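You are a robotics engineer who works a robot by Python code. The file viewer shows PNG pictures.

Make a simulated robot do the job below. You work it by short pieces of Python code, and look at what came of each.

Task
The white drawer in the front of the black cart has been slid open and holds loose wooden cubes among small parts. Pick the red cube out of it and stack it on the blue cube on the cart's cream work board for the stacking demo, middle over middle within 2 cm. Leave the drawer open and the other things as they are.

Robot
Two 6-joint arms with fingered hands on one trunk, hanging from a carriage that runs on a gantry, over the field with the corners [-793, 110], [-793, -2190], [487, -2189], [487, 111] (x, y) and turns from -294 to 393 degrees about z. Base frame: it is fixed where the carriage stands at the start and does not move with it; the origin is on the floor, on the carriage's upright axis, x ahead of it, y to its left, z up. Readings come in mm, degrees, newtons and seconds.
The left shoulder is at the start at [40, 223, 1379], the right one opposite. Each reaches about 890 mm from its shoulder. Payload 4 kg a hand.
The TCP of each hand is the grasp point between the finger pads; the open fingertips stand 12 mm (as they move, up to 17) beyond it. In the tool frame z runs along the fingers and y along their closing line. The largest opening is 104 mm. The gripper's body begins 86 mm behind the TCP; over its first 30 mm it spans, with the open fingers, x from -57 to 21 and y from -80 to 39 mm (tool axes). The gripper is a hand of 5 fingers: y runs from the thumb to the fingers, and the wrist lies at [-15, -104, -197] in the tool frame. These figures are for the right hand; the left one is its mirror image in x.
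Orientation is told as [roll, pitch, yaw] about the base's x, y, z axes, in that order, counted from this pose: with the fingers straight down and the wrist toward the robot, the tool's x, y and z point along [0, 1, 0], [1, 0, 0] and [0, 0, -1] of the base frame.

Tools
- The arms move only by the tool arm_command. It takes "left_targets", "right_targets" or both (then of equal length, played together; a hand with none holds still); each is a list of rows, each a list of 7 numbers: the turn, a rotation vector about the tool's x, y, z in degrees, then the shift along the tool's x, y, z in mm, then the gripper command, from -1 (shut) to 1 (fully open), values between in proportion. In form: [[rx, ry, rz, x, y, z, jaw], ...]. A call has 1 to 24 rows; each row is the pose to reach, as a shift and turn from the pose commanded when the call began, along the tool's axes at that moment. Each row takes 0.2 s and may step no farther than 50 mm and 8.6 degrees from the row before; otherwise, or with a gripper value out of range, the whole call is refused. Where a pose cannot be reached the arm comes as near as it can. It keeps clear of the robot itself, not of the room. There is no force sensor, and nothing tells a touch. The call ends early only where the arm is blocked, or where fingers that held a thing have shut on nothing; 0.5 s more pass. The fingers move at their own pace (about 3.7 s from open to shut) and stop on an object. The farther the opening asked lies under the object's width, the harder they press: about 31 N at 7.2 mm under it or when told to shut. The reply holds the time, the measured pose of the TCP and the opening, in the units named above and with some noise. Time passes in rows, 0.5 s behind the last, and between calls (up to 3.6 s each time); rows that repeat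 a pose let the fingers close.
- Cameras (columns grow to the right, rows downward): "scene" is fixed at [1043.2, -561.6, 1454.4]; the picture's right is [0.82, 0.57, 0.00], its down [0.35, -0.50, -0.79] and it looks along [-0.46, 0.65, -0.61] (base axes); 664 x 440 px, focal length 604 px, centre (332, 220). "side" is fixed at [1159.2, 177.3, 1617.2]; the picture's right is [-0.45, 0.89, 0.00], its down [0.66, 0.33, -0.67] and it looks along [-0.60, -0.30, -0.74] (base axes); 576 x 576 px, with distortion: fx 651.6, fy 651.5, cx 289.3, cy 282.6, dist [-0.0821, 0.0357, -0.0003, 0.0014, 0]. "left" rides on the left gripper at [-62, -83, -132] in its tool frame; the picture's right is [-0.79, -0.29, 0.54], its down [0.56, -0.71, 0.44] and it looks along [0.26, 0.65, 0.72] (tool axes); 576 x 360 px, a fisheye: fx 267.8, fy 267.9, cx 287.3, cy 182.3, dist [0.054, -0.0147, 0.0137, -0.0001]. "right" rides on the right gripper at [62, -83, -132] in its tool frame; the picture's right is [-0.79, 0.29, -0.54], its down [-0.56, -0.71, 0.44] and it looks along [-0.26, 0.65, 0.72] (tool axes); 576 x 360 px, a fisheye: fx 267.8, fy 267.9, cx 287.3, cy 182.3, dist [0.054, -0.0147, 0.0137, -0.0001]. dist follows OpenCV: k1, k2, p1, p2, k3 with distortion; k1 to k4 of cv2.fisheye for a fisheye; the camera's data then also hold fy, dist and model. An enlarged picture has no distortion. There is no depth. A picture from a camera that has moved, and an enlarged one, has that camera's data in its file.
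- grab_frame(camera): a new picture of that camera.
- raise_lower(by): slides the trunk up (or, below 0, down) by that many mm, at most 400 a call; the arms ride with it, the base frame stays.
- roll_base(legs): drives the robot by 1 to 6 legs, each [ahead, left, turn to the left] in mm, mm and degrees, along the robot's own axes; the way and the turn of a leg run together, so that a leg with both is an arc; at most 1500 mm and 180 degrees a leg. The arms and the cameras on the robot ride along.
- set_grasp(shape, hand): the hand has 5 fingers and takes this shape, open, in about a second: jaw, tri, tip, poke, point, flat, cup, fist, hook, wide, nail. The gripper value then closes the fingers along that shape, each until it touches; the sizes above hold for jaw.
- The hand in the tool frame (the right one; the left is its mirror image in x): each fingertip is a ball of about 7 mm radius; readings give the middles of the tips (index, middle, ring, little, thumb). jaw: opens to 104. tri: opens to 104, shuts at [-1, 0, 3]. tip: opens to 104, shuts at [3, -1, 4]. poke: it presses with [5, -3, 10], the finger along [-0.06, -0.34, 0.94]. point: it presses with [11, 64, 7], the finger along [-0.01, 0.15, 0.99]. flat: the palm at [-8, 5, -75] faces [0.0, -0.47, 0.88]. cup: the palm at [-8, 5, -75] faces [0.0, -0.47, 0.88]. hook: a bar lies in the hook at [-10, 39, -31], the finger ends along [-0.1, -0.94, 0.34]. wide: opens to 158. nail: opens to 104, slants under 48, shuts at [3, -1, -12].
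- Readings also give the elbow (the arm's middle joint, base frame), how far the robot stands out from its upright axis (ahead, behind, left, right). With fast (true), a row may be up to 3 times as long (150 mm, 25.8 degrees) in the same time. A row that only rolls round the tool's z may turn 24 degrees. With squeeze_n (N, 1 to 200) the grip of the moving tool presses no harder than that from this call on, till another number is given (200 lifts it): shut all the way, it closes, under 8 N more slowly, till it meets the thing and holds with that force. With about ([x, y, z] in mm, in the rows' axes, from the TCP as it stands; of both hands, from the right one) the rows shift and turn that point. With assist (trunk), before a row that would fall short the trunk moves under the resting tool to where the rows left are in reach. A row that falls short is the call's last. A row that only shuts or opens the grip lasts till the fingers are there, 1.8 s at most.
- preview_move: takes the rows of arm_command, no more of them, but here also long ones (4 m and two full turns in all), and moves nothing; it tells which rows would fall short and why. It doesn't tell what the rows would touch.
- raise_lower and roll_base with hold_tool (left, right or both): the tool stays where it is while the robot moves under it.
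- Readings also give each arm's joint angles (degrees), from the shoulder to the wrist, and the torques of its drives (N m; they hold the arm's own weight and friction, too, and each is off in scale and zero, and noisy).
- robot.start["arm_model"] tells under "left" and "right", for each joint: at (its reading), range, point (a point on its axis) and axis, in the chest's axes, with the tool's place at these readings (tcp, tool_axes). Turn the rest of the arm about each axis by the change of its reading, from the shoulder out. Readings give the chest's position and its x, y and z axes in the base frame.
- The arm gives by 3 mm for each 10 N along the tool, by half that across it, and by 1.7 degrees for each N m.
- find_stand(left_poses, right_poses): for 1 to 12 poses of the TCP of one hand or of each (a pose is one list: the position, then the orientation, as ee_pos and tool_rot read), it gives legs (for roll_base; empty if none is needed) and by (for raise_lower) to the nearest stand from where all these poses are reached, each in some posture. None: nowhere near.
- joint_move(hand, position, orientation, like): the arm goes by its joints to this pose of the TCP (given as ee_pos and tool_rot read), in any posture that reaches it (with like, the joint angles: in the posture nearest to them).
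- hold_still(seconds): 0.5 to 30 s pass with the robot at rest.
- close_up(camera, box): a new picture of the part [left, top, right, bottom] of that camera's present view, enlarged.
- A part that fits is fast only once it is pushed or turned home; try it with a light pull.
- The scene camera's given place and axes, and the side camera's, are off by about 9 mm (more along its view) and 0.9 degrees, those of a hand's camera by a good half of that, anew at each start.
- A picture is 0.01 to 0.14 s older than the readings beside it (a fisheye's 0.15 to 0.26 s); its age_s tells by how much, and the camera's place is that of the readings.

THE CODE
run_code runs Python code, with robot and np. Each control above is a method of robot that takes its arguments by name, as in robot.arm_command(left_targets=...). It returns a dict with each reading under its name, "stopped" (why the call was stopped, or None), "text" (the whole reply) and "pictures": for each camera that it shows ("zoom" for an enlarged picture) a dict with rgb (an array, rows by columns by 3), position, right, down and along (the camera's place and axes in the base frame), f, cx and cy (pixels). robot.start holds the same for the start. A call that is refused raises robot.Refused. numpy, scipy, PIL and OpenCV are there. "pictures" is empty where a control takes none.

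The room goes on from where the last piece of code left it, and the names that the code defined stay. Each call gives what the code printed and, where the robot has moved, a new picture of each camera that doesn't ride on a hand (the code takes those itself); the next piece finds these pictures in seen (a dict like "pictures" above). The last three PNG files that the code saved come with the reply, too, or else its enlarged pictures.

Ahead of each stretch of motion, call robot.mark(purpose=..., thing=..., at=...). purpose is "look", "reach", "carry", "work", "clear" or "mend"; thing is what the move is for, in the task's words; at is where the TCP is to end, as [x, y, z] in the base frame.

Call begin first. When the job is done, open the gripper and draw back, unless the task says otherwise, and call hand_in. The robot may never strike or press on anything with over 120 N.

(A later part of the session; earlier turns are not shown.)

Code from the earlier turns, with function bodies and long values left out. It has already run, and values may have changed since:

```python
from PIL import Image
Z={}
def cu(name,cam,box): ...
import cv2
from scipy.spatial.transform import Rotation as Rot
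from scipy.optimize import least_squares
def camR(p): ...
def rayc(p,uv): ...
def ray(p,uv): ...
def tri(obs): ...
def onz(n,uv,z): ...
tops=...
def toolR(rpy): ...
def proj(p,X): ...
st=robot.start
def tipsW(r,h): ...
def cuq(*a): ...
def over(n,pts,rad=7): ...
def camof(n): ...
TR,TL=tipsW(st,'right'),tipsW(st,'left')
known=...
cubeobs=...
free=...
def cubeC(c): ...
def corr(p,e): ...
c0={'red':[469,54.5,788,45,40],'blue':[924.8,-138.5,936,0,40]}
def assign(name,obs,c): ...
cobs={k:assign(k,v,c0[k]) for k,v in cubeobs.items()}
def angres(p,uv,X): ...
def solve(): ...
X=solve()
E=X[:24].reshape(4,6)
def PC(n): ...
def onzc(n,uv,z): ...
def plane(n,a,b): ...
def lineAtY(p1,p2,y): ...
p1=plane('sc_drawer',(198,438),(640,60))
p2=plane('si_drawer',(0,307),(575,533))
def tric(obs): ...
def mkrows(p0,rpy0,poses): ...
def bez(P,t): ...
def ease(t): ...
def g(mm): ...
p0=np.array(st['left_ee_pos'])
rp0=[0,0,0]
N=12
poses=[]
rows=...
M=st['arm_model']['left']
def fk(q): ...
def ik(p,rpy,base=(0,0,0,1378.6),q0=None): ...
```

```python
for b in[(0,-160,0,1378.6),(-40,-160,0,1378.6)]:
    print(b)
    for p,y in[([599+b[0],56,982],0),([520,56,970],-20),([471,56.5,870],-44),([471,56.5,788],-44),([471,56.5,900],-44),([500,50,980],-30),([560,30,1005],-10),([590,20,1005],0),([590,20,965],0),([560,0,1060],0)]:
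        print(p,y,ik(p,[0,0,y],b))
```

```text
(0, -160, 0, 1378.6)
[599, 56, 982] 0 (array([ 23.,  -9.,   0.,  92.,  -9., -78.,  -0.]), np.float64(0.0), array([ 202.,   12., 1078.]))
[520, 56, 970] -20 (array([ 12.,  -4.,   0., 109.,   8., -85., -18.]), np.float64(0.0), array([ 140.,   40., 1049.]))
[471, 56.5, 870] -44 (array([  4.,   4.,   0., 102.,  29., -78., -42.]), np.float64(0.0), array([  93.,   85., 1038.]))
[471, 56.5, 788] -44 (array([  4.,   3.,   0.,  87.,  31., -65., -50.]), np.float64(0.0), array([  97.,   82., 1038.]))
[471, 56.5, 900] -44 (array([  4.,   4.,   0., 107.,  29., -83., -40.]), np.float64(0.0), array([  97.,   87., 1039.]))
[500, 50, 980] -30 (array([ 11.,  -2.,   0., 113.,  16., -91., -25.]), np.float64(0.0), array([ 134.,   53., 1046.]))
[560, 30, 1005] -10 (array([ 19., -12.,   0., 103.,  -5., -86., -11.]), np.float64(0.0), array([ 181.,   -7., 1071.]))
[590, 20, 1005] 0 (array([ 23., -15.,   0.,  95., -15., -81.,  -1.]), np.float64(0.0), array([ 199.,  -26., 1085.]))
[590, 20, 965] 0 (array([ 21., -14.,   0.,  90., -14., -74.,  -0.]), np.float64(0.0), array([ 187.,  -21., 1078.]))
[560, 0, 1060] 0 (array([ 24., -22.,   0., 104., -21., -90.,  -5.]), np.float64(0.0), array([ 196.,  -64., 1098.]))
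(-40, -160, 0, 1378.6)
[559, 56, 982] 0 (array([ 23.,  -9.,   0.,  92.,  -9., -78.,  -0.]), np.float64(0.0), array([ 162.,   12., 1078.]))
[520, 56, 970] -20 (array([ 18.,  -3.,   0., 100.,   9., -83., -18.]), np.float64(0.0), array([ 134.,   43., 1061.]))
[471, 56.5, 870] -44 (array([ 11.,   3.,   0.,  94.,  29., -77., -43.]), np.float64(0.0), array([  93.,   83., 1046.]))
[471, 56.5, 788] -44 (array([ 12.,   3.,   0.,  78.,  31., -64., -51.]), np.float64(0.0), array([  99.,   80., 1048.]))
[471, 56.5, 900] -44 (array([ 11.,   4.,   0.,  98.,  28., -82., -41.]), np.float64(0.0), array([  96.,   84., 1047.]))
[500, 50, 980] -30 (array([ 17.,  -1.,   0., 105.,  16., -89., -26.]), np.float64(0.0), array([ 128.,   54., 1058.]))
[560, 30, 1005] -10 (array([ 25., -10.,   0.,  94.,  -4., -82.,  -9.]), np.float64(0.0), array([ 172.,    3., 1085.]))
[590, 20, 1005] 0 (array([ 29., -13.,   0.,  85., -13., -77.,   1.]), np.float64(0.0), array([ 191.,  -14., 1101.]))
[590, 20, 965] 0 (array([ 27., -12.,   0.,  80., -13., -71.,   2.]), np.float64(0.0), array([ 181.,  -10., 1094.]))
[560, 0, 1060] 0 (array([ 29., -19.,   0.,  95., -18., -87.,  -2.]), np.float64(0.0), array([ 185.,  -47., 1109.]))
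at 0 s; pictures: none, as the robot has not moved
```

```python
robot.mark(purpose="reach",thing="red cube",at=[471,56.5,788])
r=robot.roll_base(legs=[[0,-155,0]]); print(r['stopped'],r['robot x, y, heading'])
r=robot.set_grasp(shape='tri',hand='left'); print(r['text'])
p0=np.array(r['left_ee_pos']);rp0=list(r['left_tool_rot'])
N=11;poses=[]
PRE=np.array([470.5,56.2,850])
for i in range(1,N+1):
    t=ease(i/N); poses.append((bez([p0,[475,56.5,972],PRE],t),list(np.array(rp0)*(1-t)+np.array([0,0,-44])*t),1+(g(74)-1)*t))
rows=mkrows(p0,rp0,poses+[([471,56.5,820],[0,0,-44],g(74)),([471,56.5,787],[0,0,-44],g(74)),([480,50,930],[0,0,-44],g(74)),([560,50,1005],[0,0,-10],g(74))])
print(robot.preview_move(left_targets=rows)['text'])
```

```text
None [1.5, -157.8, -0.1]
clock: 2.6
left_ee_pos: [600.8, 61.4, 980.6]
left_tool_rot: [0.0, 0.0, 0.1]
left_opening: 103.6
left_shape: tri
left_fingertips: [[-11.0, 58.0, 3.1], [9.2, 59.1, 3.6], [26.0, -7.2, -50.5], [41.6, -10.9, -55.8], [-0.6, -59.0, 2.3]]
left_joint angles: [23.3, -8.6, 0.0, 91.2, -8.6, -77.4, -0.2]
left_joint torques: [13.91, -2.45, -0.55, 7.45, -0.81, 0.8, 0.15]
left_elbow: [202.0, 17.2, 1078.3]
right_ee_pos: [472.8, -352.8, 1087.0]
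right_tool_rot: [0.2, 0.0, 0.2]
right_opening: 103.6
right_shape: jaw
right_fingertips: [[11.4, 58.0, 2.9], [-9.6, 58.8, 3.6], [-30.7, 58.9, -0.2], [-54.6, 55.4, -17.8], [-0.5, -58.8, 2.0]]
right_joint angles: [16.4, 16.5, 0.0, 125.8, -163.9, 103.8, -170.1]
right_joint torques: [11.01, 2.4, 0.44, 4.62, 0.54, -0.73, -0.03]
right_elbow: [162.7, -474.3, 1069.4]
trunk travel left (down, up): [-552.0, 248.0]
robot x, y, heading: [-2.8, -155.3, 0.2]
stands out: [676.0, 94.0, 286.0, 384.0]
chest position: [0.6, -154.1, 1378.5]
chest axes: [[1.0, 0.0017, 0.0], [-0.0017, 1.0, 0.0], [0.0, 0.0, 1.0]]
every row is in reach
left fingertips at the last pose, as now bent (base frame): [[614.0, 30.0, 1002.0], [619.0, 51.0, 1001.0], [557.0, 78.0, 1057.0], [555.0, 94.0, 1061.0], [501.0, 61.0, 1003.0]]
at 3 s; pictures: scene, side
```

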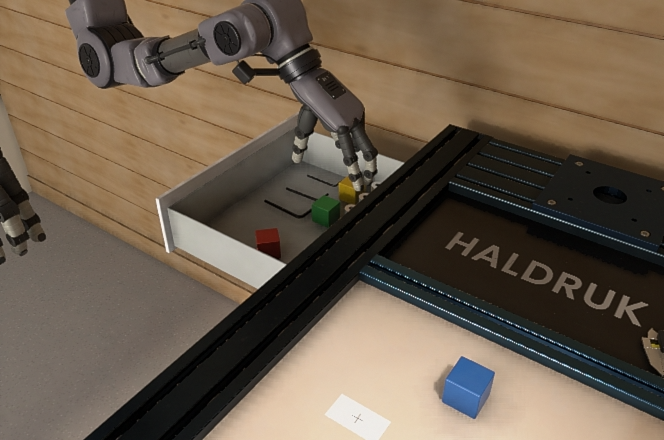

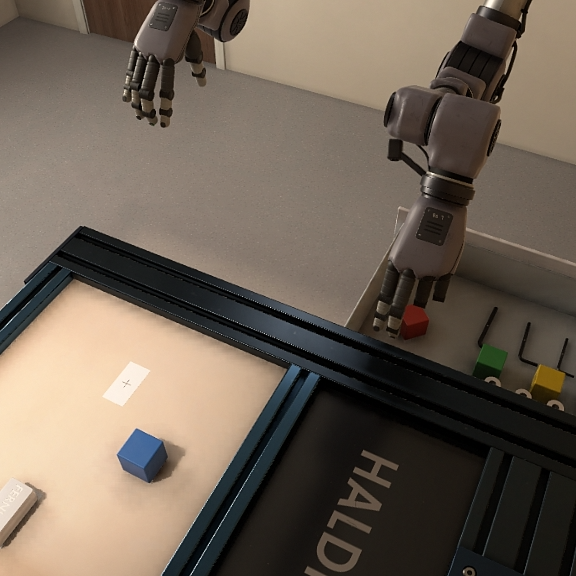

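```python
r=robot.arm_command(left_targets=rows[:N])
def show(r):
    for k in['stopped','clock','left_ee_pos','left_tool_rot','left_opening','left_fingertips','left_joint angles','left_joint torques','chest position']: print(k,r[k])
show(r)
def overc(n,cubes,tips=None,Ec=None):
    im=Z[n]['rgb'].copy();p=PC(n)
    for c in cubes:
        C=cubeC(c) if len(c)==5 else c;U=[tuple(int(round(a)) for a in proj(p,x)) for x in C]
        for a in range(8):
            for bit in(1,2,4):
                if a^bit>a: cv2.line(im,U[a],U[a^bit],(255,255,0),1,cv2.LINE_AA)
    if tips is not None:
        for x in tips:
            uv=proj(p,x); d=(x-p['position'])@p['along']; cv2.circle(im,tuple(int(round(a)) for a in uv),max(2,int(7*p['f']/d)),(0,255,0),1)
    Image.fromarray(im).save(n+'.png')
RED=X[24:29].copy();BLUE=X[29:34].copy()
cuq('l_pre','left',[240,130,460,330]); overc('l_pre',[RED],tipsW(r,'left')[[0,1,4]])
cuq('sc_pre','scene',[190,160,350,275]); overc('sc_pre',[RED],tipsW(r,'left')[[0,1,4]])
cuq('si_pre','side',[345,230,485,370]); overc('si_pre',[RED],tipsW(r,'left')[[0,1,4]])
```

```text
stopped None
clock 5.3
left_ee_pos [468.6, 56.1, 851.1]
left_tool_rot [-0.1, 0.1, -43.7]
left_opening 72.4
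left_fingertips [[-10.3, 43.6, 4.1], [9.9, 43.3, 3.1], [26.1, -7.0, -54.9], [42.0, -9.5, -62.4], [-0.4, -45.1, 2.8]]
left_joint angles [3.3, 2.6, 0.0, 99.0, 28.1, -75.2, -43.9]
left_joint torques [8.37, 1.07, -0.41, 8.13, -0.32, 0.59, 0.23]
chest position [0.6, -154.0, 1378.5]
at 5 s; pictures: scene, side, l_pre.png, sc_pre.png, si_pre.png
```

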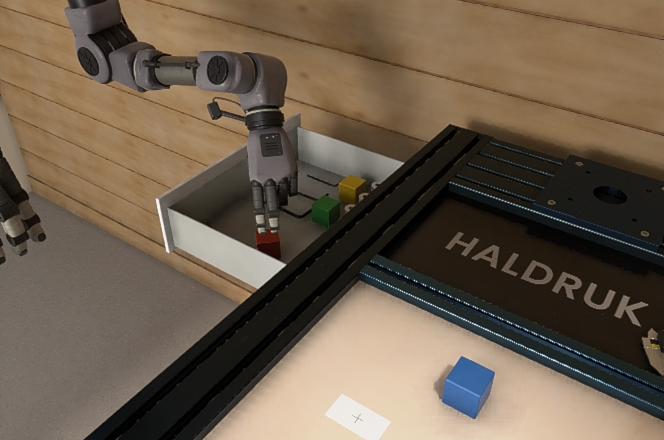

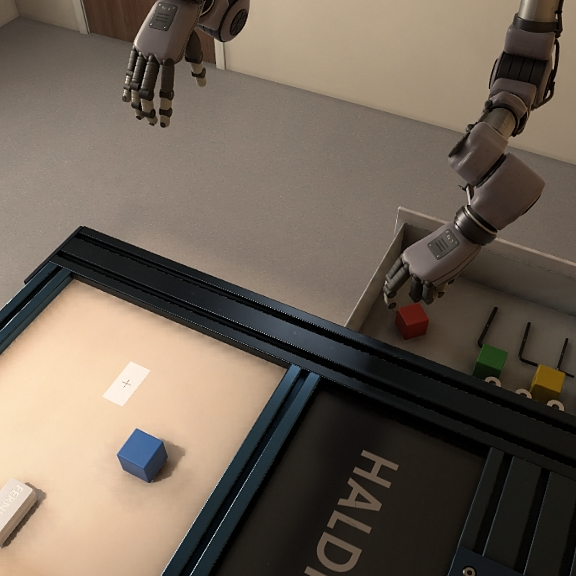

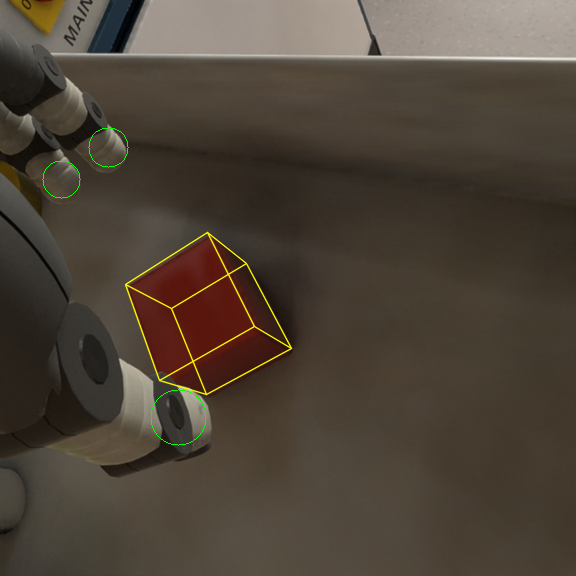

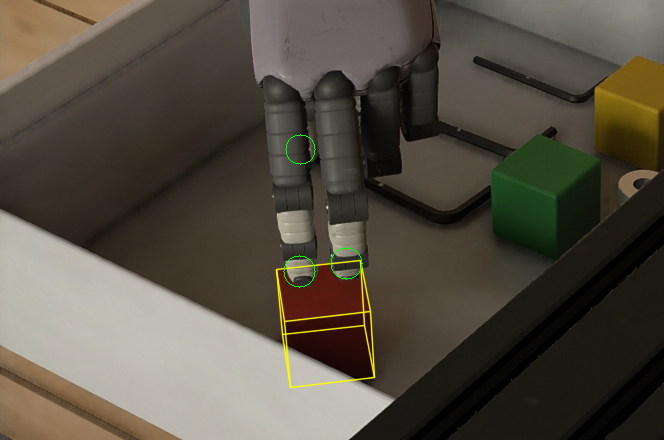

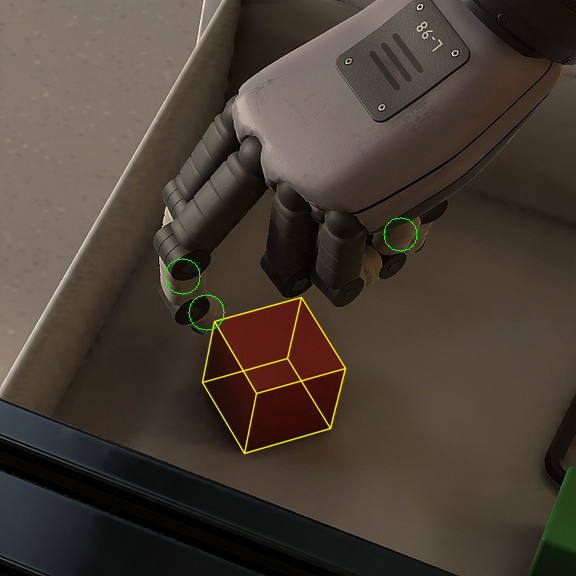

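```python
p0=np.array([469.2,56.1,850.8]);rp0=[0,0,-44]
G=np.array([470.9,56.4,786.5])
poses=[(p0+(G-p0)*t,rp0,g(74)) for t in(.15,.45,.75,.93,1)]+[(G,rp0,-1)]
r=robot.arm_command(left_targets=mkrows(p0,rp0,poses),squeeze_n=18); show(r)
cuq('l_g','left',[240,130,440,330]); overc('l_g',[RED],tipsW(r,'left')[[0,1,4]])
cuq('sc_g','scene',[205,185,330,275]); overc('sc_g',[RED],tipsW(r,'left')[[0,1,4]])
cuq('si_g','side',[360,255,470,365]); overc('si_g',[RED],tipsW(r,'left')[[0,1,4]])
```

```text
stopped None
clock 9.0
left_ee_pos [470.5, 56.9, 786.5]
left_tool_rot [-0.1, 0.1, -43.7]
left_opening 34.9
left_fingertips [[-7.5, 22.4, 4.1], [9.8, 22.7, 4.1], [25.6, -7.2, -59.7], [42.2, -9.9, -65.5], [0.3, -26.4, 2.4]]
left_joint angles [4.5, 2.3, 0.0, 86.3, 29.7, -65.1, -49.9]
left_joint torques [9.42, 0.68, -0.54, 7.8, -0.24, 0.52, 0.17]
chest position [0.6, -154.1, 1378.5]
at 9 s; pictures: scene, side, l_g.png, sc_g.png, si_g.png
```

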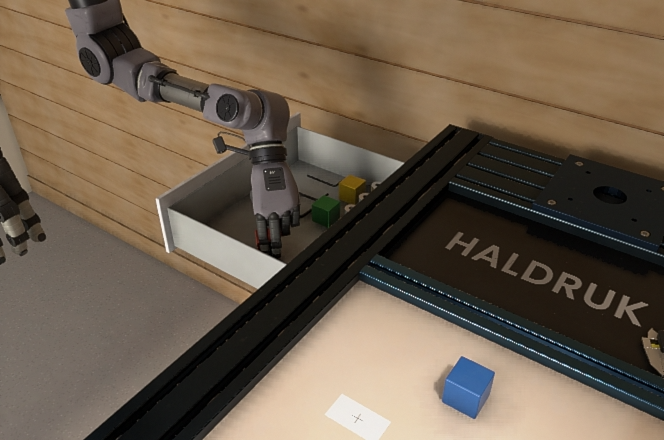

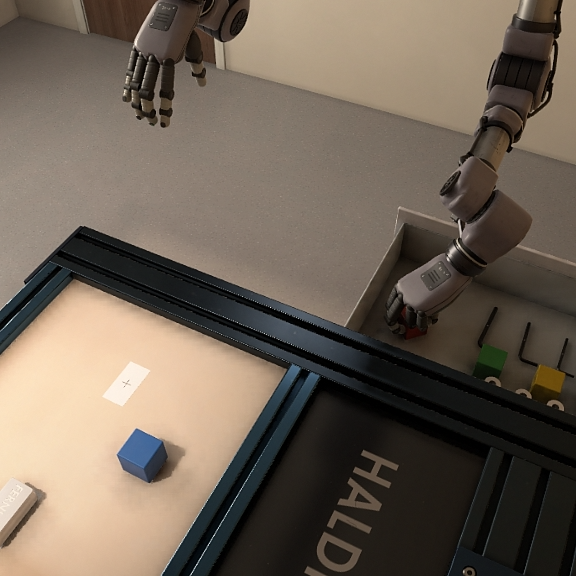

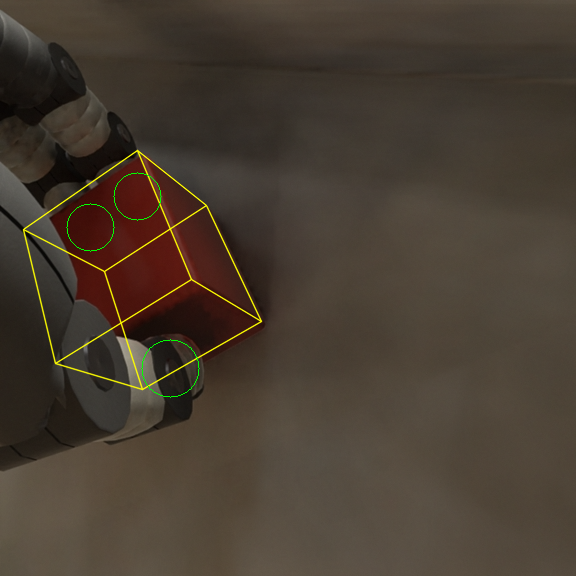

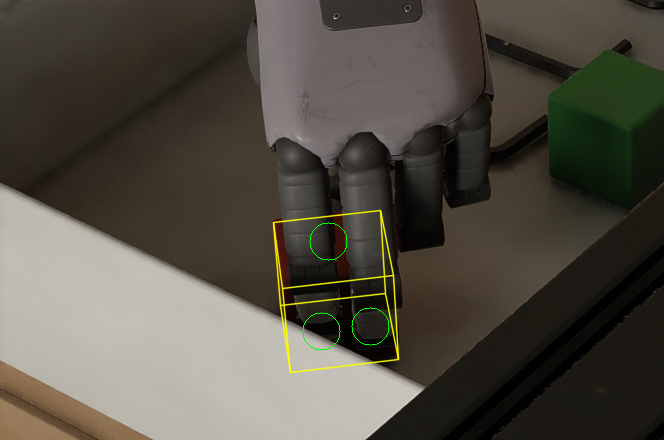

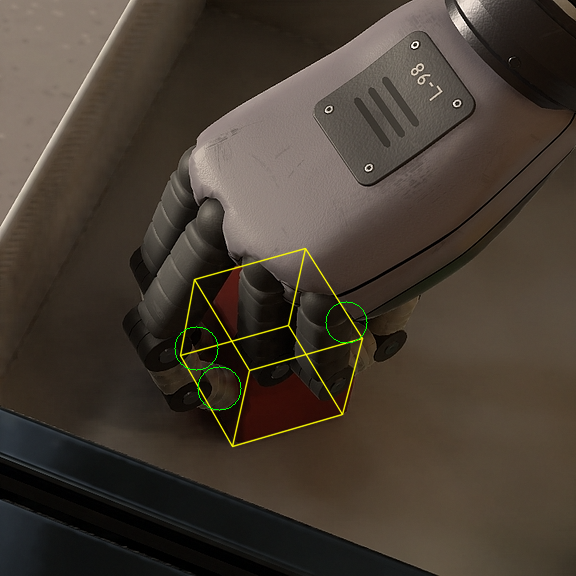

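```python
p0=G.copy();rp0=[0,0,-44]
UP=np.array([555,56,1008.]);N=13;poses=[]
for i in range(1,N+1):
    t=ease(i/N); s=ease(np.clip((i-3)/(N-3),0,1))
    poses.append((bez([p0,[471,56.4,920],[475,56,1005],UP],t),[0,0,-44*(1-s)],-1))
rows=mkrows(p0,rp0,poses)
pv=robot.preview_move(left_targets=rows+mkrows(p0,rp0,[([570,50,990],[0,0,0],-1),([570,50,962],[0,0,0],-1),([570,50,1020],[0,0,0],-1),([530,80,1080],[0,0,0],-1)]))
print(pv['text'])
print(np.linalg.norm(np.diff(np.array(rows)[:,3:6],axis=0),axis=1),np.diff(np.array(rows)[:,2]))
if pv['text'].startswith('every row'):
    robot.mark(purpose="carry",thing="red cube",at=[922,-135,966])
    r=robot.arm_command(left_targets=rows); show(r)
    cuq('l_up','left',[240,130,440,330])
    uv=proj(PC('scene'),UP); cuq('sc_up','scene',[int(uv[0]-60),int(uv[1]-50),int(uv[0]+60),int(uv[1]+35)])
p=robot.grab_frame(camera='right')['pictures']['right'];Image.fromarray(p['rgb']).resize((1152,720),Image.LANCZOS).save('right1.png')
```

```text
every row is in reach
left fingertips at the last pose, as now bent (base frame): [[553.0, 73.0, 1076.0], [553.0, 91.0, 1076.0], [523.0, 107.0, 1140.0], [520.0, 123.0, 1145.0], [504.0, 81.0, 1078.0]]
[18.22 26.48 31.23 32.59 31.05 27.54 23.34 19.76 17.21 14.64 10.5   3.98] [ 0.    0.   -1.23 -3.34 -4.93 -5.98 -6.51 -6.51 -5.98 -4.93 -3.34 -1.23]
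stopped None
clock 12.1
left_ee_pos [552.4, 55.4, 1007.7]
left_tool_rot [0.1, 0.0, -0.8]
left_opening 34.0
left_fingertips [[-7.5, 22.4, 4.1], [9.8, 22.7, 4.1], [27.2, -4.3, -65.1], [42.6, -7.6, -69.7], [0.3, -26.4, 2.4]]
left_joint angles [18.2, -11.5, 0.0, 104.4, -10.4, -85.4, -3.8]
left_joint torques [12.07, -3.05, -0.5, 7.35, -0.69, 0.91, 0.11]
chest position [0.6, -154.1, 1378.5]
at 12 s; pictures: scene, side, l_up.png, sc_up.png, right1.png
```

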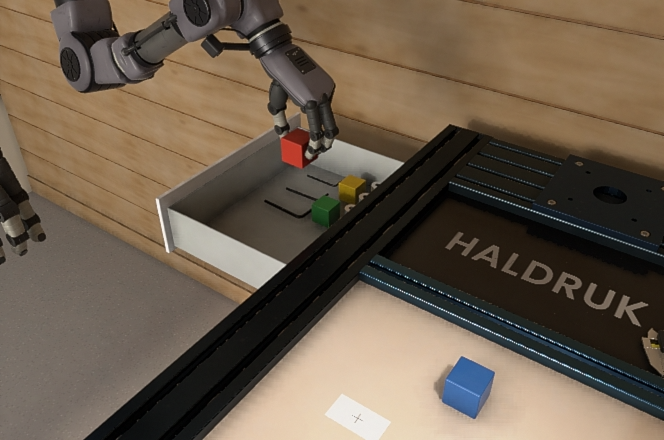

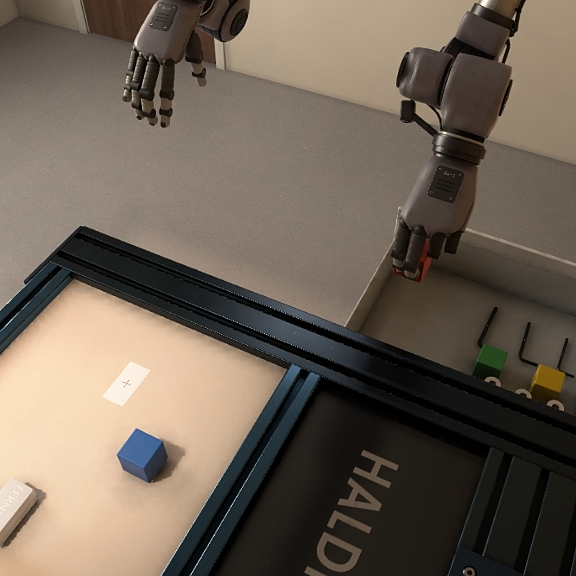

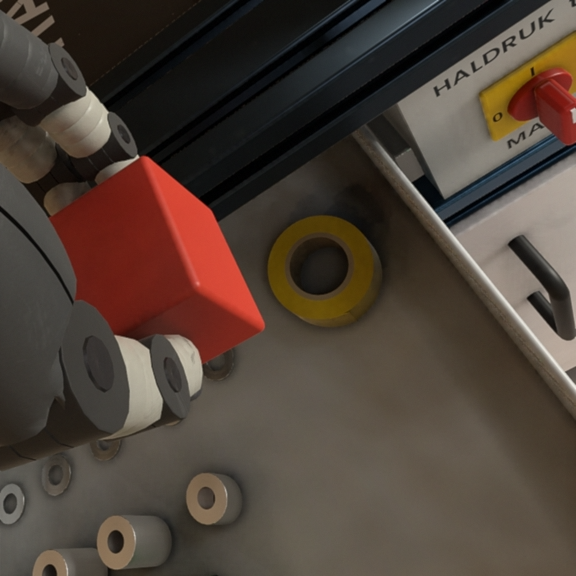

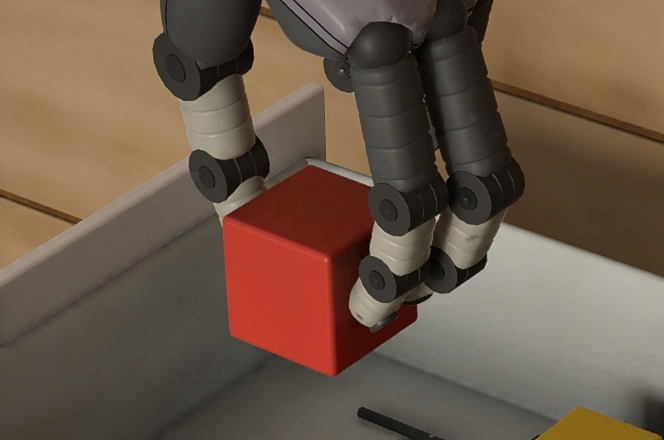

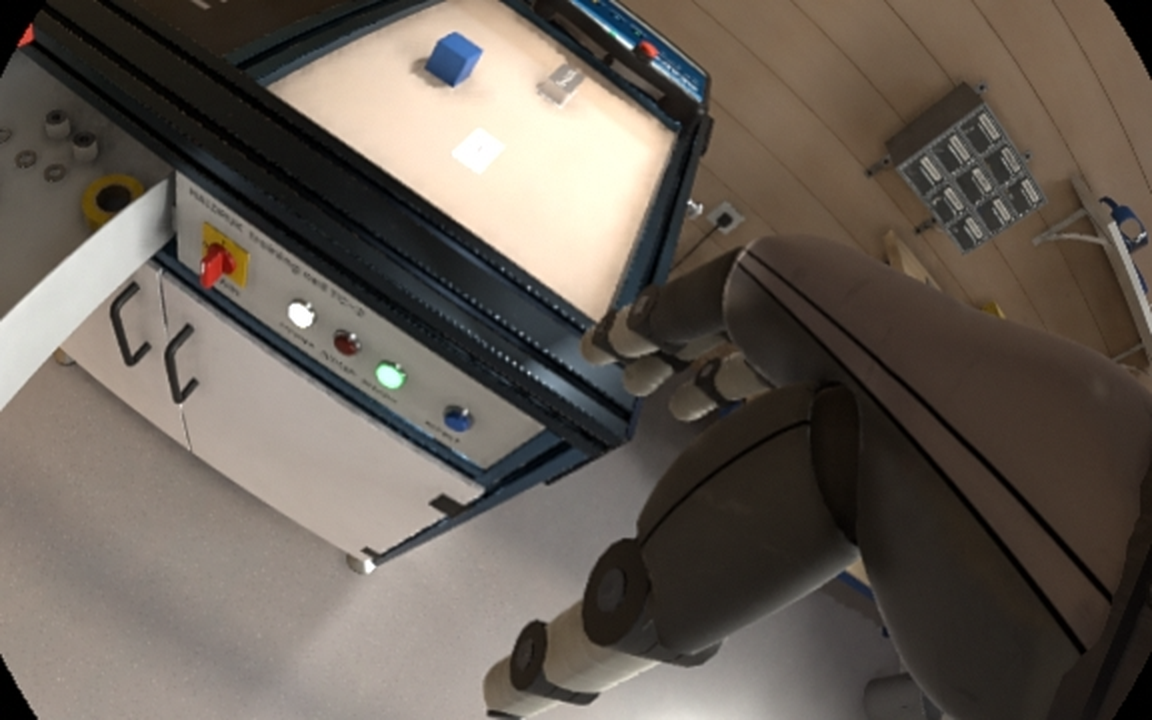

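```python
robot.mark(purpose="carry",thing="red cube",at=[922,-135,966])
r=robot.roll_base(legs=[[365,-192,0]]); show(r); print(r['robot x, y, heading'])
cuq('l_ab','left',[240,130,440,330]); overc('l_ab',[BLUE])
cuq('sc_ab','scene',[385,265,565,425]); overc('sc_ab',[BLUE])
cuq('si_ab','side',[55,360,195,500]); overc('si_ab',[BLUE])
```

```text
stopped stopped in leg 1: the held thing left the tool; the commanded pose is now the measured one
clock 14.9
left_ee_pos [731.6, -36.9, 1006.3]
left_tool_rot [0.1, 0.0, -0.9]
left_opening 5.0
left_fingertips [[-6.6, 6.9, 2.6], [10.2, 1.1, 1.2], [26.5, -4.0, -64.9], [44.0, -7.0, -70.5], [-1.5, -1.1, -2.2]]
left_joint angles [18.2, -11.4, 0.0, 104.4, -10.2, -85.3, -3.8]
left_joint torques [12.4, -2.38, -0.57, 6.99, -0.66, 0.75, 0.14]
chest position [178.0, -247.6, 1377.8]
[179.6, -251.2, 0.3]
at 15 s; pictures: scene, side, l_ab.png, sc_ab.png, si_ab.png
```

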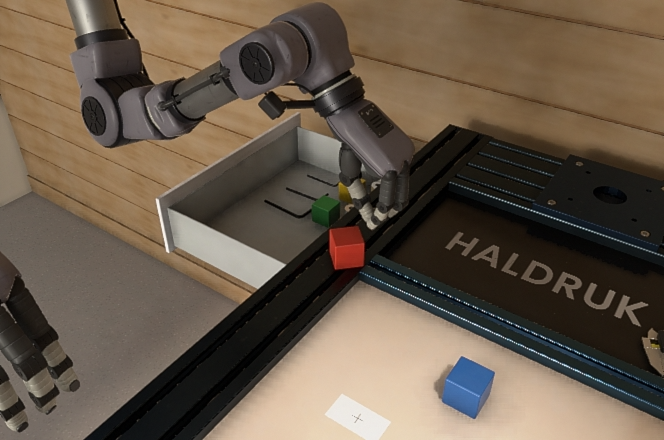

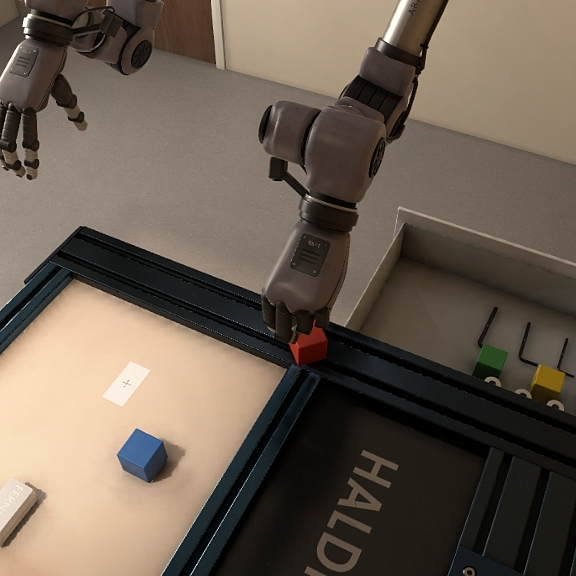

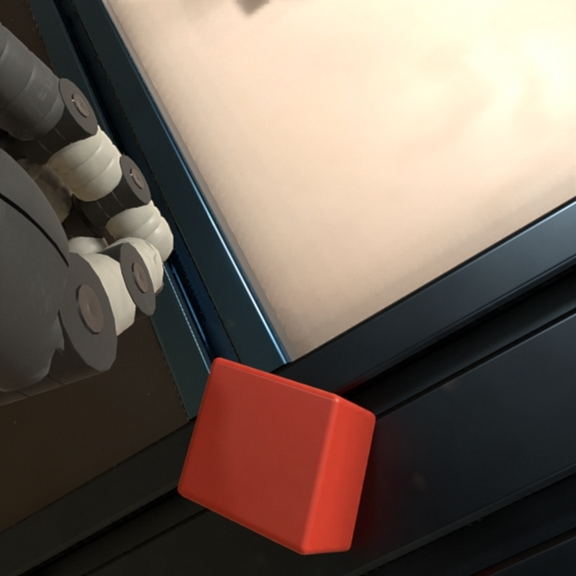

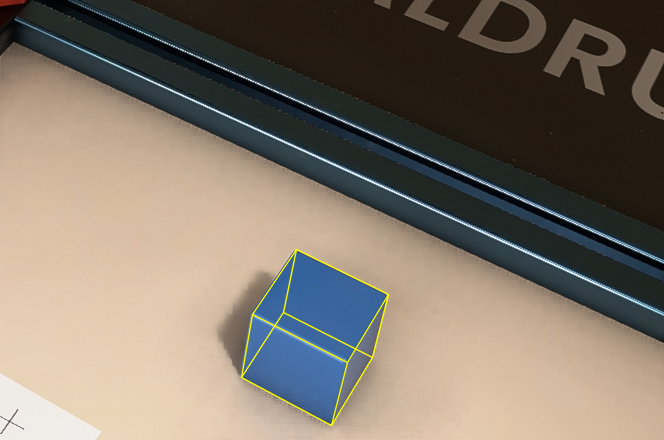

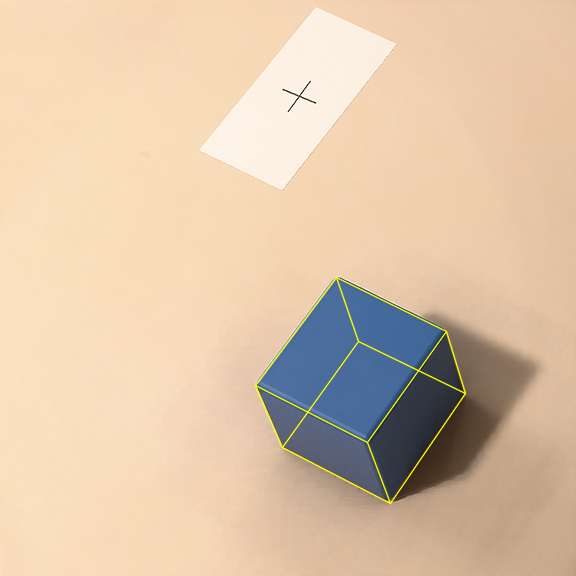

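```python
print(r['text'])
cuq('sc_r2','scene',[295,205,405,285])
cuq('si_r2','side',[262,297,358,393])
cuq('l_r2','left',[275,230,385,340])
```

```text
clock: 14.9
left_ee_pos: [731.6, -36.9, 1006.3]
left_tool_rot: [0.1, 0.0, -0.9]
left_opening: 5.0
left_shape: tri
left_fingertips: [[-6.6, 6.9, 2.6], [10.2, 1.1, 1.2], [26.5, -4.0, -64.9], [44.0, -7.0, -70.5], [-1.5, -1.1, -2.2]]
left_joint angles: [18.2, -11.4, 0.0, 104.4, -10.2, -85.3, -3.8]
left_joint torques: [12.4, -2.38, -0.57, 6.99, -0.66, 0.75, 0.14]
left_elbow: [353.0, -93.0, 1070.2]
right_ee_pos: [652.5, -446.1, 1086.0]
right_tool_rot: [0.2, 0.0, 0.2]
right_opening: 103.7
right_shape: jaw
right_fingertips: [[11.4, 58.0, 2.9], [-9.6, 58.8, 3.6], [-30.7, 58.9, -0.2], [-54.6, 55.4, -17.8], [-0.5, -58.8, 2.0]]
right_joint angles: [16.4, 16.5, 0.0, 125.8, -163.9, 103.8, -170.1]
right_joint torques: [10.94, 2.16, 0.57, 4.8, 0.58, -0.75, -0.07]
right_elbow: [340.1, -567.7, 1072.5]
trunk travel left (down, up): [-552.0, 248.0]
robot x, y, heading: [179.6, -251.2, 0.3]
stands out: [599.0, 94.0, 288.0, 384.0]
chest position: [178.0, -247.6, 1377.8]
chest axes: [[1.0, 0.0017, 0.0], [-0.0017, 1.0, 0.0], [0.0, 0.0, 1.0]]
stopped in leg 1: the held thing left the tool; the commanded pose is now the measured one
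at 15 s; pictures: sc_r2.png, si_r2.png, l_r2.png
```

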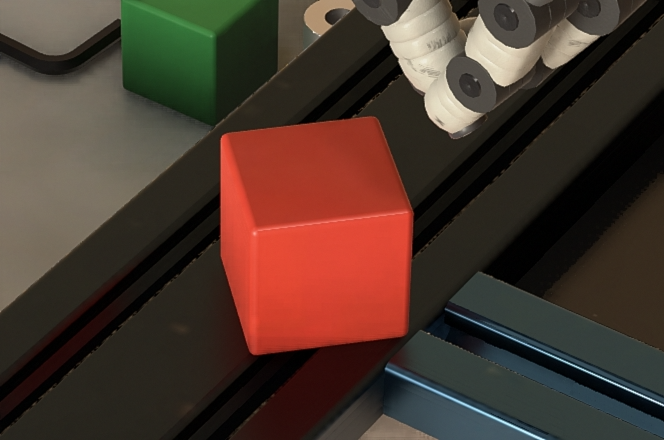

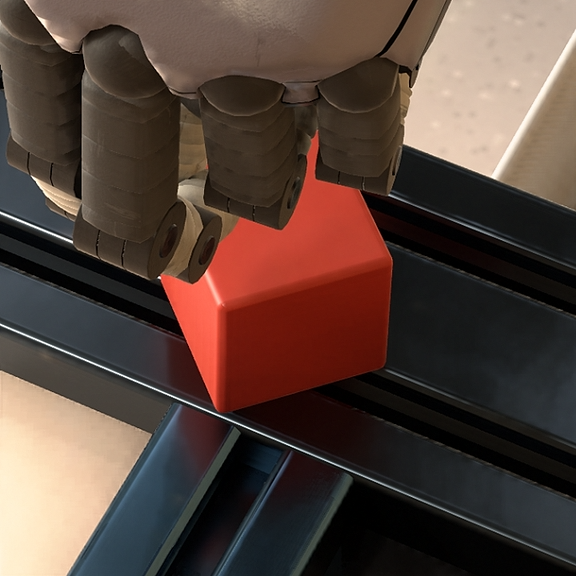

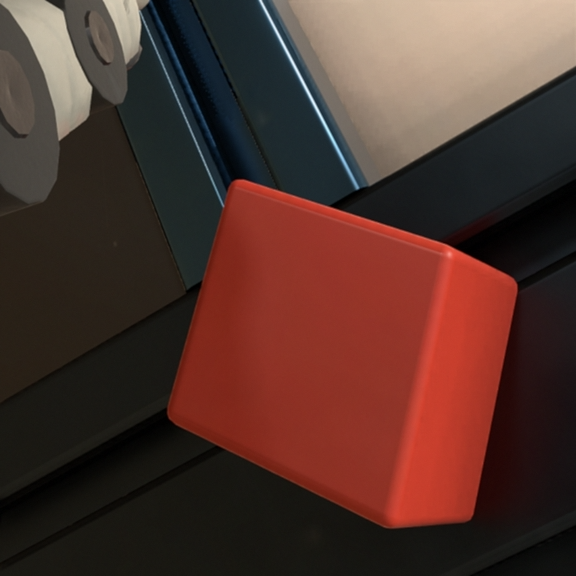

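```python
UC=np.array([[i,j,k] for k in(1,-1) for i in(-1,1) for j in(-1,1)])*.5
def cube6(x,s=38.7): return x[:3]+(UC*s)@Rot.from_euler('xyz',x[3:6],degrees=True).as_matrix().T
def fitcube(obs,x0):
    x=np.array(x0,float)
    for it in range(3):
        C=cube6(x);idx=[int(np.argmin([np.linalg.norm(angres(PC(n),uv,c)) for c in C])) if i is None else i for n,uv,i in obs]
        s=least_squares(lambda x:np.concatenate([angres(PC(n),uv,cube6(x)[i]) for (n,uv,_),i in zip(obs,idx)]),x);x=s.x
    print('pose',x,'rms',np.sqrt(np.mean(s.fun**2)*3).round(2),idx);return x
print([onzc('sc_r2',uv,953) for uv in[(220,133),(376,115),(413,208),(253,231)]])
# corner ids at yaw -45: 0=(-x), 1=(+y), 2=(-y), 3=(+x); +4 bottom
obs=[('sc_r2',(220,133),0),('sc_r2',(376,115),1),('sc_r2',(413,208),3),('sc_r2',(253,231),2),('sc_r2',(251,357),6),('sc_r2',(408,335),7),('sc_r2',(219,254),4),
('si_r2',(219,306),3),('si_r2',(393,259),1),('si_r2',(386,367),5),('si_r2',(219,414),7),
('l_r2',(233,177),3),('l_r2',(449,250),2),('l_r2',(389,529),0),('l_r2',(164,418),1),('l_r2',(520,280),6),('l_r2',(472,521),4)]
R2=fitcube(obs,[690,-20,934,0,0,-45])
obs=[('sc_up',(222,217),0),('sc_up',(330,257),2),('sc_up',(333,377),6),('sc_up',(229,335),4),('sc_up',(310,164),1),('sc_up',(418,319),7),
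('l_up',(145,154),2),('l_up',(195,284),0),('l_up',(266,328),4),('l_up',(213,211),6)]
R1=fitcube(obs,[550,56,1004,0,0,0])
```

```text
[array([661.3, -25.8, 953. ]), array([688.8,   2.6, 953. ]), array([716.1, -23.1, 953. ]), array([689.8, -52.4, 953. ])]
pose [692.99 -30.63 938.86  -0.08  -0.15 -43.48] rms 0.6 [0, 1, 3, 2, 6, 7, 4, 3, 1, 5, 7, 3, 2, 0, 1, 6, 4]
pose [ 549.94   55.61 1003.91    0.61    0.33   -1.87] rms 0.37 [0, 2, 6, 4, 1, 7, 2, 0, 4, 6]
at 15 s; pictures: none, as the robot has not moved
```

```python
for b in[(290,-335,0,1378),(310,-340,0,1378),(270,-330,0,1378)]:
    print(b)
    for p,y in[([731,-37,1006],0),([694,-32,985],-43.5),([694,-32,938],-43.5),([800,-80,995],-22),([922,-135,995],0),([922,-135,960],0),([900,-120,1060],0)]:
        print(p,y,ik(p,[0,0,y],b))
print(robot.find_stand(left_poses=[[694,-32,990,0,0,-43.5],[694,-32,938,0,0,-43.5],[922,-135,960,0,0,0],[922,-135,1040,0,0,0]])['text'])
```

```text
(290, -335, 0, 1378)
[731, -37, 1006] 0 (array([ -0.,   9.,   0., 128.,   7., -90.,   5.]), np.float64(0.0), array([ 358.,  -59., 1038.]))
[694, -32, 985] -43.5 (array([ -8.,  37.,   0., 128.,  52., -77., -19.]), np.float64(0.0), array([ 321.,   96., 1103.]))
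[694, -32, 938] -43.5 (array([ -9.,  31.,   0., 122.,  49., -75., -27.]), np.float64(0.0), array([ 312.,   65., 1082.]))
[800, -80, 995] -22 (array([ 12.,   6.,   0., 114.,  18., -90., -16.]), np.float64(0.0), array([ 429.,  -78., 1049.]))
[922, -135, 995] 0 (array([ 29., -10.,   0.,  84., -10., -76.,   1.]), np.float64(0.0), array([ 521., -172., 1097.]))
[922, -135, 960] 0 (array([ 27., -10.,   0.,  80., -10., -71.,   2.]), np.float64(0.0), array([ 513., -169., 1091.]))
[900, -120, 1060] 0 (array([ 31.,  -9.,   0.,  95.,  -9., -89.,  -1.]), np.float64(0.0), array([ 529., -167., 1101.]))
(310, -340, 0, 1378)
[731, -37, 1006] 0 (array([ -4.,  12.,   0., 131.,   9., -90.,   8.]), np.float64(0.0), array([ 356.,  -47., 1040.]))
[694, -32, 985] -43.5 (array([-14.,  44.,   0., 131.,  54., -70., -16.]), np.float64(0.0), array([ 319.,  120., 1129.]))
[694, -32, 938] -43.5 (array([-14.,  35.,   0., 124.,  50., -70., -25.]), np.float64(0.0), array([ 311.,   82., 1098.]))
[800, -80, 995] -22 (array([  8.,   7.,   0., 118.,  20., -90., -14.]), np.float64(0.0), array([ 430.,  -73., 1045.]))
[922, -135, 995] 0 (array([ 26., -10.,   0.,  89., -10., -78.,   0.]), np.float64(0.0), array([ 526., -177., 1087.]))
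[922, -135, 960] 0 (array([ 24.,  -9.,   0.,  86., -10., -73.,   1.]), np.float64(0.0), array([ 516., -174., 1081.]))
[900, -120, 1060] 0 (array([ 28.,  -9.,   0., 100.,  -9., -91.,  -2.]), np.float64(0.0), array([ 535., -172., 1092.]))
(270, -330, 0, 1378)
[731, -37, 1006] 0 (array([  3.,   7.,   0., 124.,   6., -90.,   4.]), np.float64(0.0), array([ 359.,  -67., 1038.]))
[694, -32, 985] -43.5 (array([ -3.,  32.,   0., 124.,  50., -81., -22.]), np.float64(0.0), array([ 324.,   75., 1085.]))
[694, -32, 938] -43.5 (array([ -5.,  27.,   0., 119.,  47., -78., -29.]), np.float64(0.0), array([ 314.,   49., 1070.]))
[800, -80, 995] -22 (array([ 15.,   4.,   0., 109.,  17., -89., -17.]), np.float64(0.0), array([ 428.,  -83., 1054.]))
[922, -135, 995] 0 (array([ 32., -10.,   0.,  78., -10., -74.,   2.]), np.float64(0.0), array([ 517., -167., 1108.]))
[922, -135, 960] 0 (array([ 31., -10.,   0.,  74., -10., -68.,   3.]), np.float64(0.0), array([ 510., -164., 1102.]))
[900, -120, 1060] 0 (array([ 33.,  -9.,   0.,  90.,  -9., -87.,  -0.]), np.float64(0.0), array([ 522., -163., 1111.]))
legs: [[75.0, -75.0, 0.0]]
by: -100.0
at 15 s; pictures: scene, side
```

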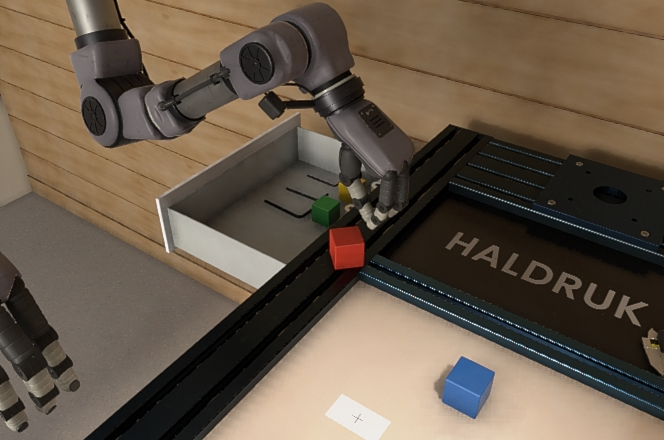

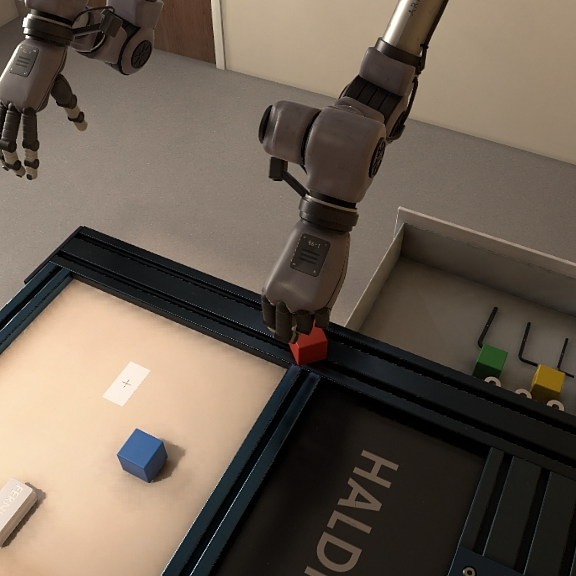

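```python
yaw=-43.5
G2=np.array([R2[0],R2[1],939.5])+toolR([0,0,yaw])@np.array([-0.5,2.0,0])
robot.mark(purpose="mend",thing="red cube",at=[float(a) for a in G2.round(1)])
r=robot.roll_base(legs=[[102,-88,0]],hold_tool='left'); show(r)
p0=np.array(r['left_ee_pos']);rp0=list(r['left_tool_rot'])
PRE2=G2+[0,0,45];N=10;poses=[]
for i in range(1,N+1):
    t=ease(i/N); poses.append((bez([p0,[PRE2[0],PRE2[1],p0[2]],PRE2],t),list(np.array(rp0)*(1-t)+np.array([0,0,yaw])*t),g(70)))
rows=mkrows(p0,rp0,poses)
pv=robot.preview_move(left_targets=rows+mkrows(p0,rp0,[(G2,[0,0,yaw],g(70)),([740,-50,995],[0,0,-35],g(70)),([923,-135,990],[0,0,1],g(70)),([923,-135,960],[0,0,1],g(70)),([923,-135,1020],[0,0,1],g(70)),([860,-90,1080],[0,0,1],g(70))]))
print(pv['text'])
if r['stopped'] is None and pv['text'].startswith('every row'):
    r=robot.arm_command(left_targets=rows); show(r)
    T=tipsW(r,'left')[[0,1,4]]
    cuq('l_p2','left',[240,130,460,330]); overc('l_p2',[cube6(R2)],T)
    cuq('sc_p2','scene',[270,160,440,285]); overc('sc_p2',[cube6(R2)],T)
    cuq('si_p2','side',[240,270,380,410]); overc('si_p2',[cube6(R2)],T)
```

```text
stopped None
clock 18.4
left_ee_pos [730.6, -35.4, 1008.6]
left_tool_rot [0.1, 0.0, -0.9]
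left_opening 0.1
left_fingertips [[-6.6, 3.5, 3.7], [10.2, 2.0, 3.0], [26.8, -5.8, -60.6], [41.4, -8.7, -65.5], [-0.2, -5.3, 2.3]]
left_joint angles [1.4, 9.1, 0.0, 126.2, 8.0, -90.2, 4.5]
left_joint torques [7.79, 2.21, -0.39, 6.96, -0.79, 0.82, 0.13]
chest position [280.0, -334.5, 1379.6]
every row is in reach
left fingertips at the last pose, as now bent (base frame): [[864.0, -96.0, 1075.0], [862.0, -80.0, 1076.0], [854.0, -63.0, 1140.0], [850.0, -49.0, 1145.0], [854.0, -91.0, 1077.0]]
stopped None
clock 20.7
left_ee_pos [694.5, -32.7, 984.0]
left_tool_rot [0.0, 0.2, -43.3]
left_opening 70.6
left_fingertips [[-9.1, 41.5, 3.9], [10.0, 41.3, 3.9], [26.1, -7.0, -55.7], [42.4, -10.3, -62.7], [0.0, -42.5, 2.7]]
left_joint angles [-5.5, 33.9, 0.0, 125.8, 50.8, -79.5, -20.8]
left_joint torques [5.84, 7.0, -0.65, 6.12, -0.58, 0.77, 0.16]
chest position [280.1, -334.5, 1379.6]
at 21 s; pictures: scene, side, l_p2.png, sc_p2.png, si_p2.png
```

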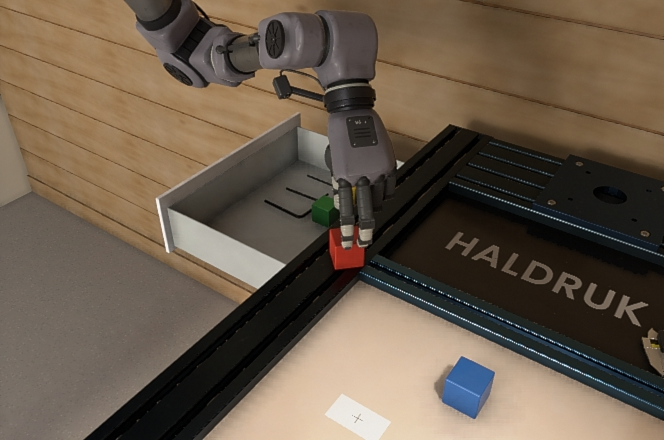

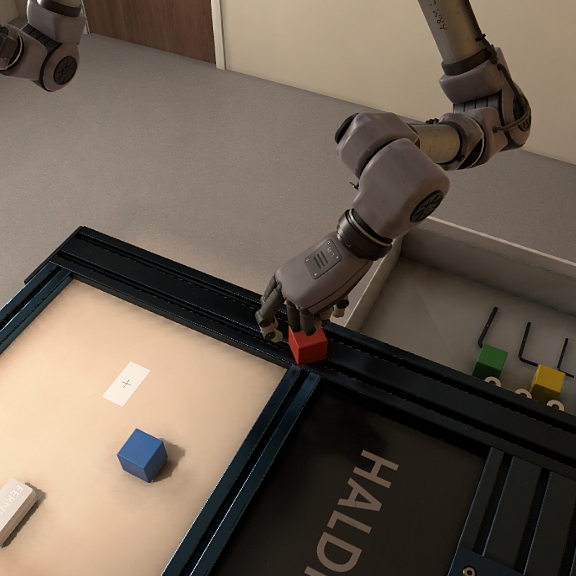

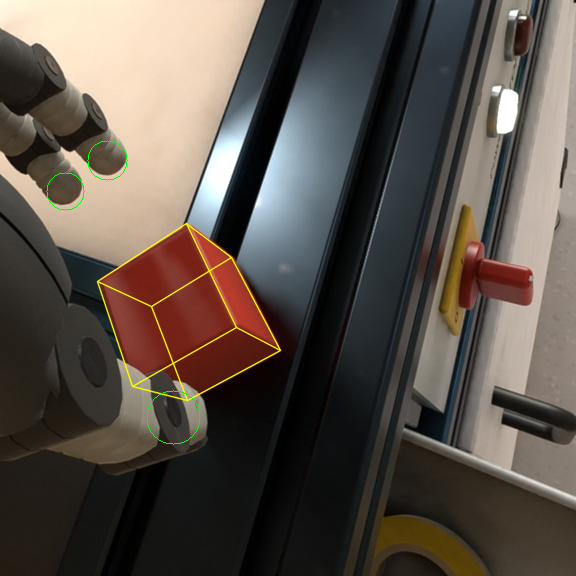

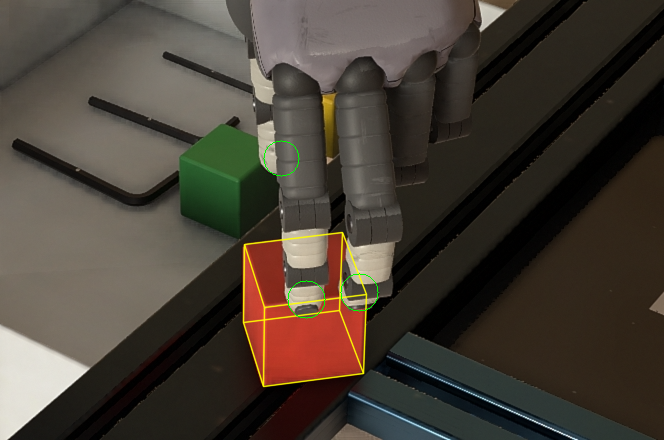

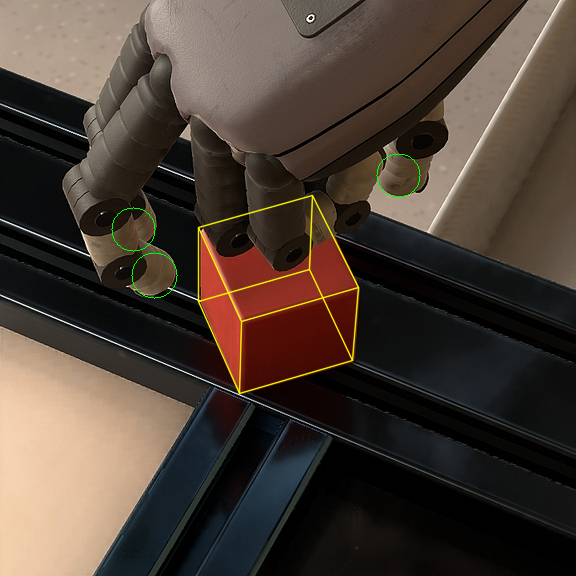

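```python
p0=(np.array(r['left_ee_pos'])+PRE2)/2;rp0=[0,0,yaw]
poses=[(p0+(G2-p0)*t,rp0,g(70)) for t in(.2,.6,.9,1)]+[(G2,rp0,-1)]
r=robot.arm_command(left_targets=mkrows(p0,rp0,poses),squeeze_n=25); show(r)
T=tipsW(r,'left')[[0,1,4]]
cuq('l_g2','left',[240,130,440,330]); overc('l_g2',[cube6(R2)],T)
cuq('sc_g2','scene',[285,195,415,285]); overc('sc_g2',[cube6(R2)])
cuq('si_g2','side',[255,290,365,400]); overc('si_g2',[cube6(R2)])
```

```text
stopped None
clock 24.2
left_ee_pos [694.5, -34.4, 938.8]
left_tool_rot [0.1, 0.2, -43.9]
left_opening 28.9
left_fingertips [[-7.2, 20.2, 4.0], [10.2, 22.4, 3.5], [25.8, -7.2, -59.6], [42.0, -9.4, -66.1], [1.6, -26.8, 3.1]]
left_joint angles [-6.8, 28.9, 0.0, 120.1, 47.9, -76.8, -28.0]
left_joint torques [6.18, 6.89, -0.57, 6.73, -0.38, 0.63, 0.18]
chest position [280.1, -334.5, 1379.6]
at 24 s; pictures: scene, side, l_g2.png, sc_g2.png, si_g2.png
```

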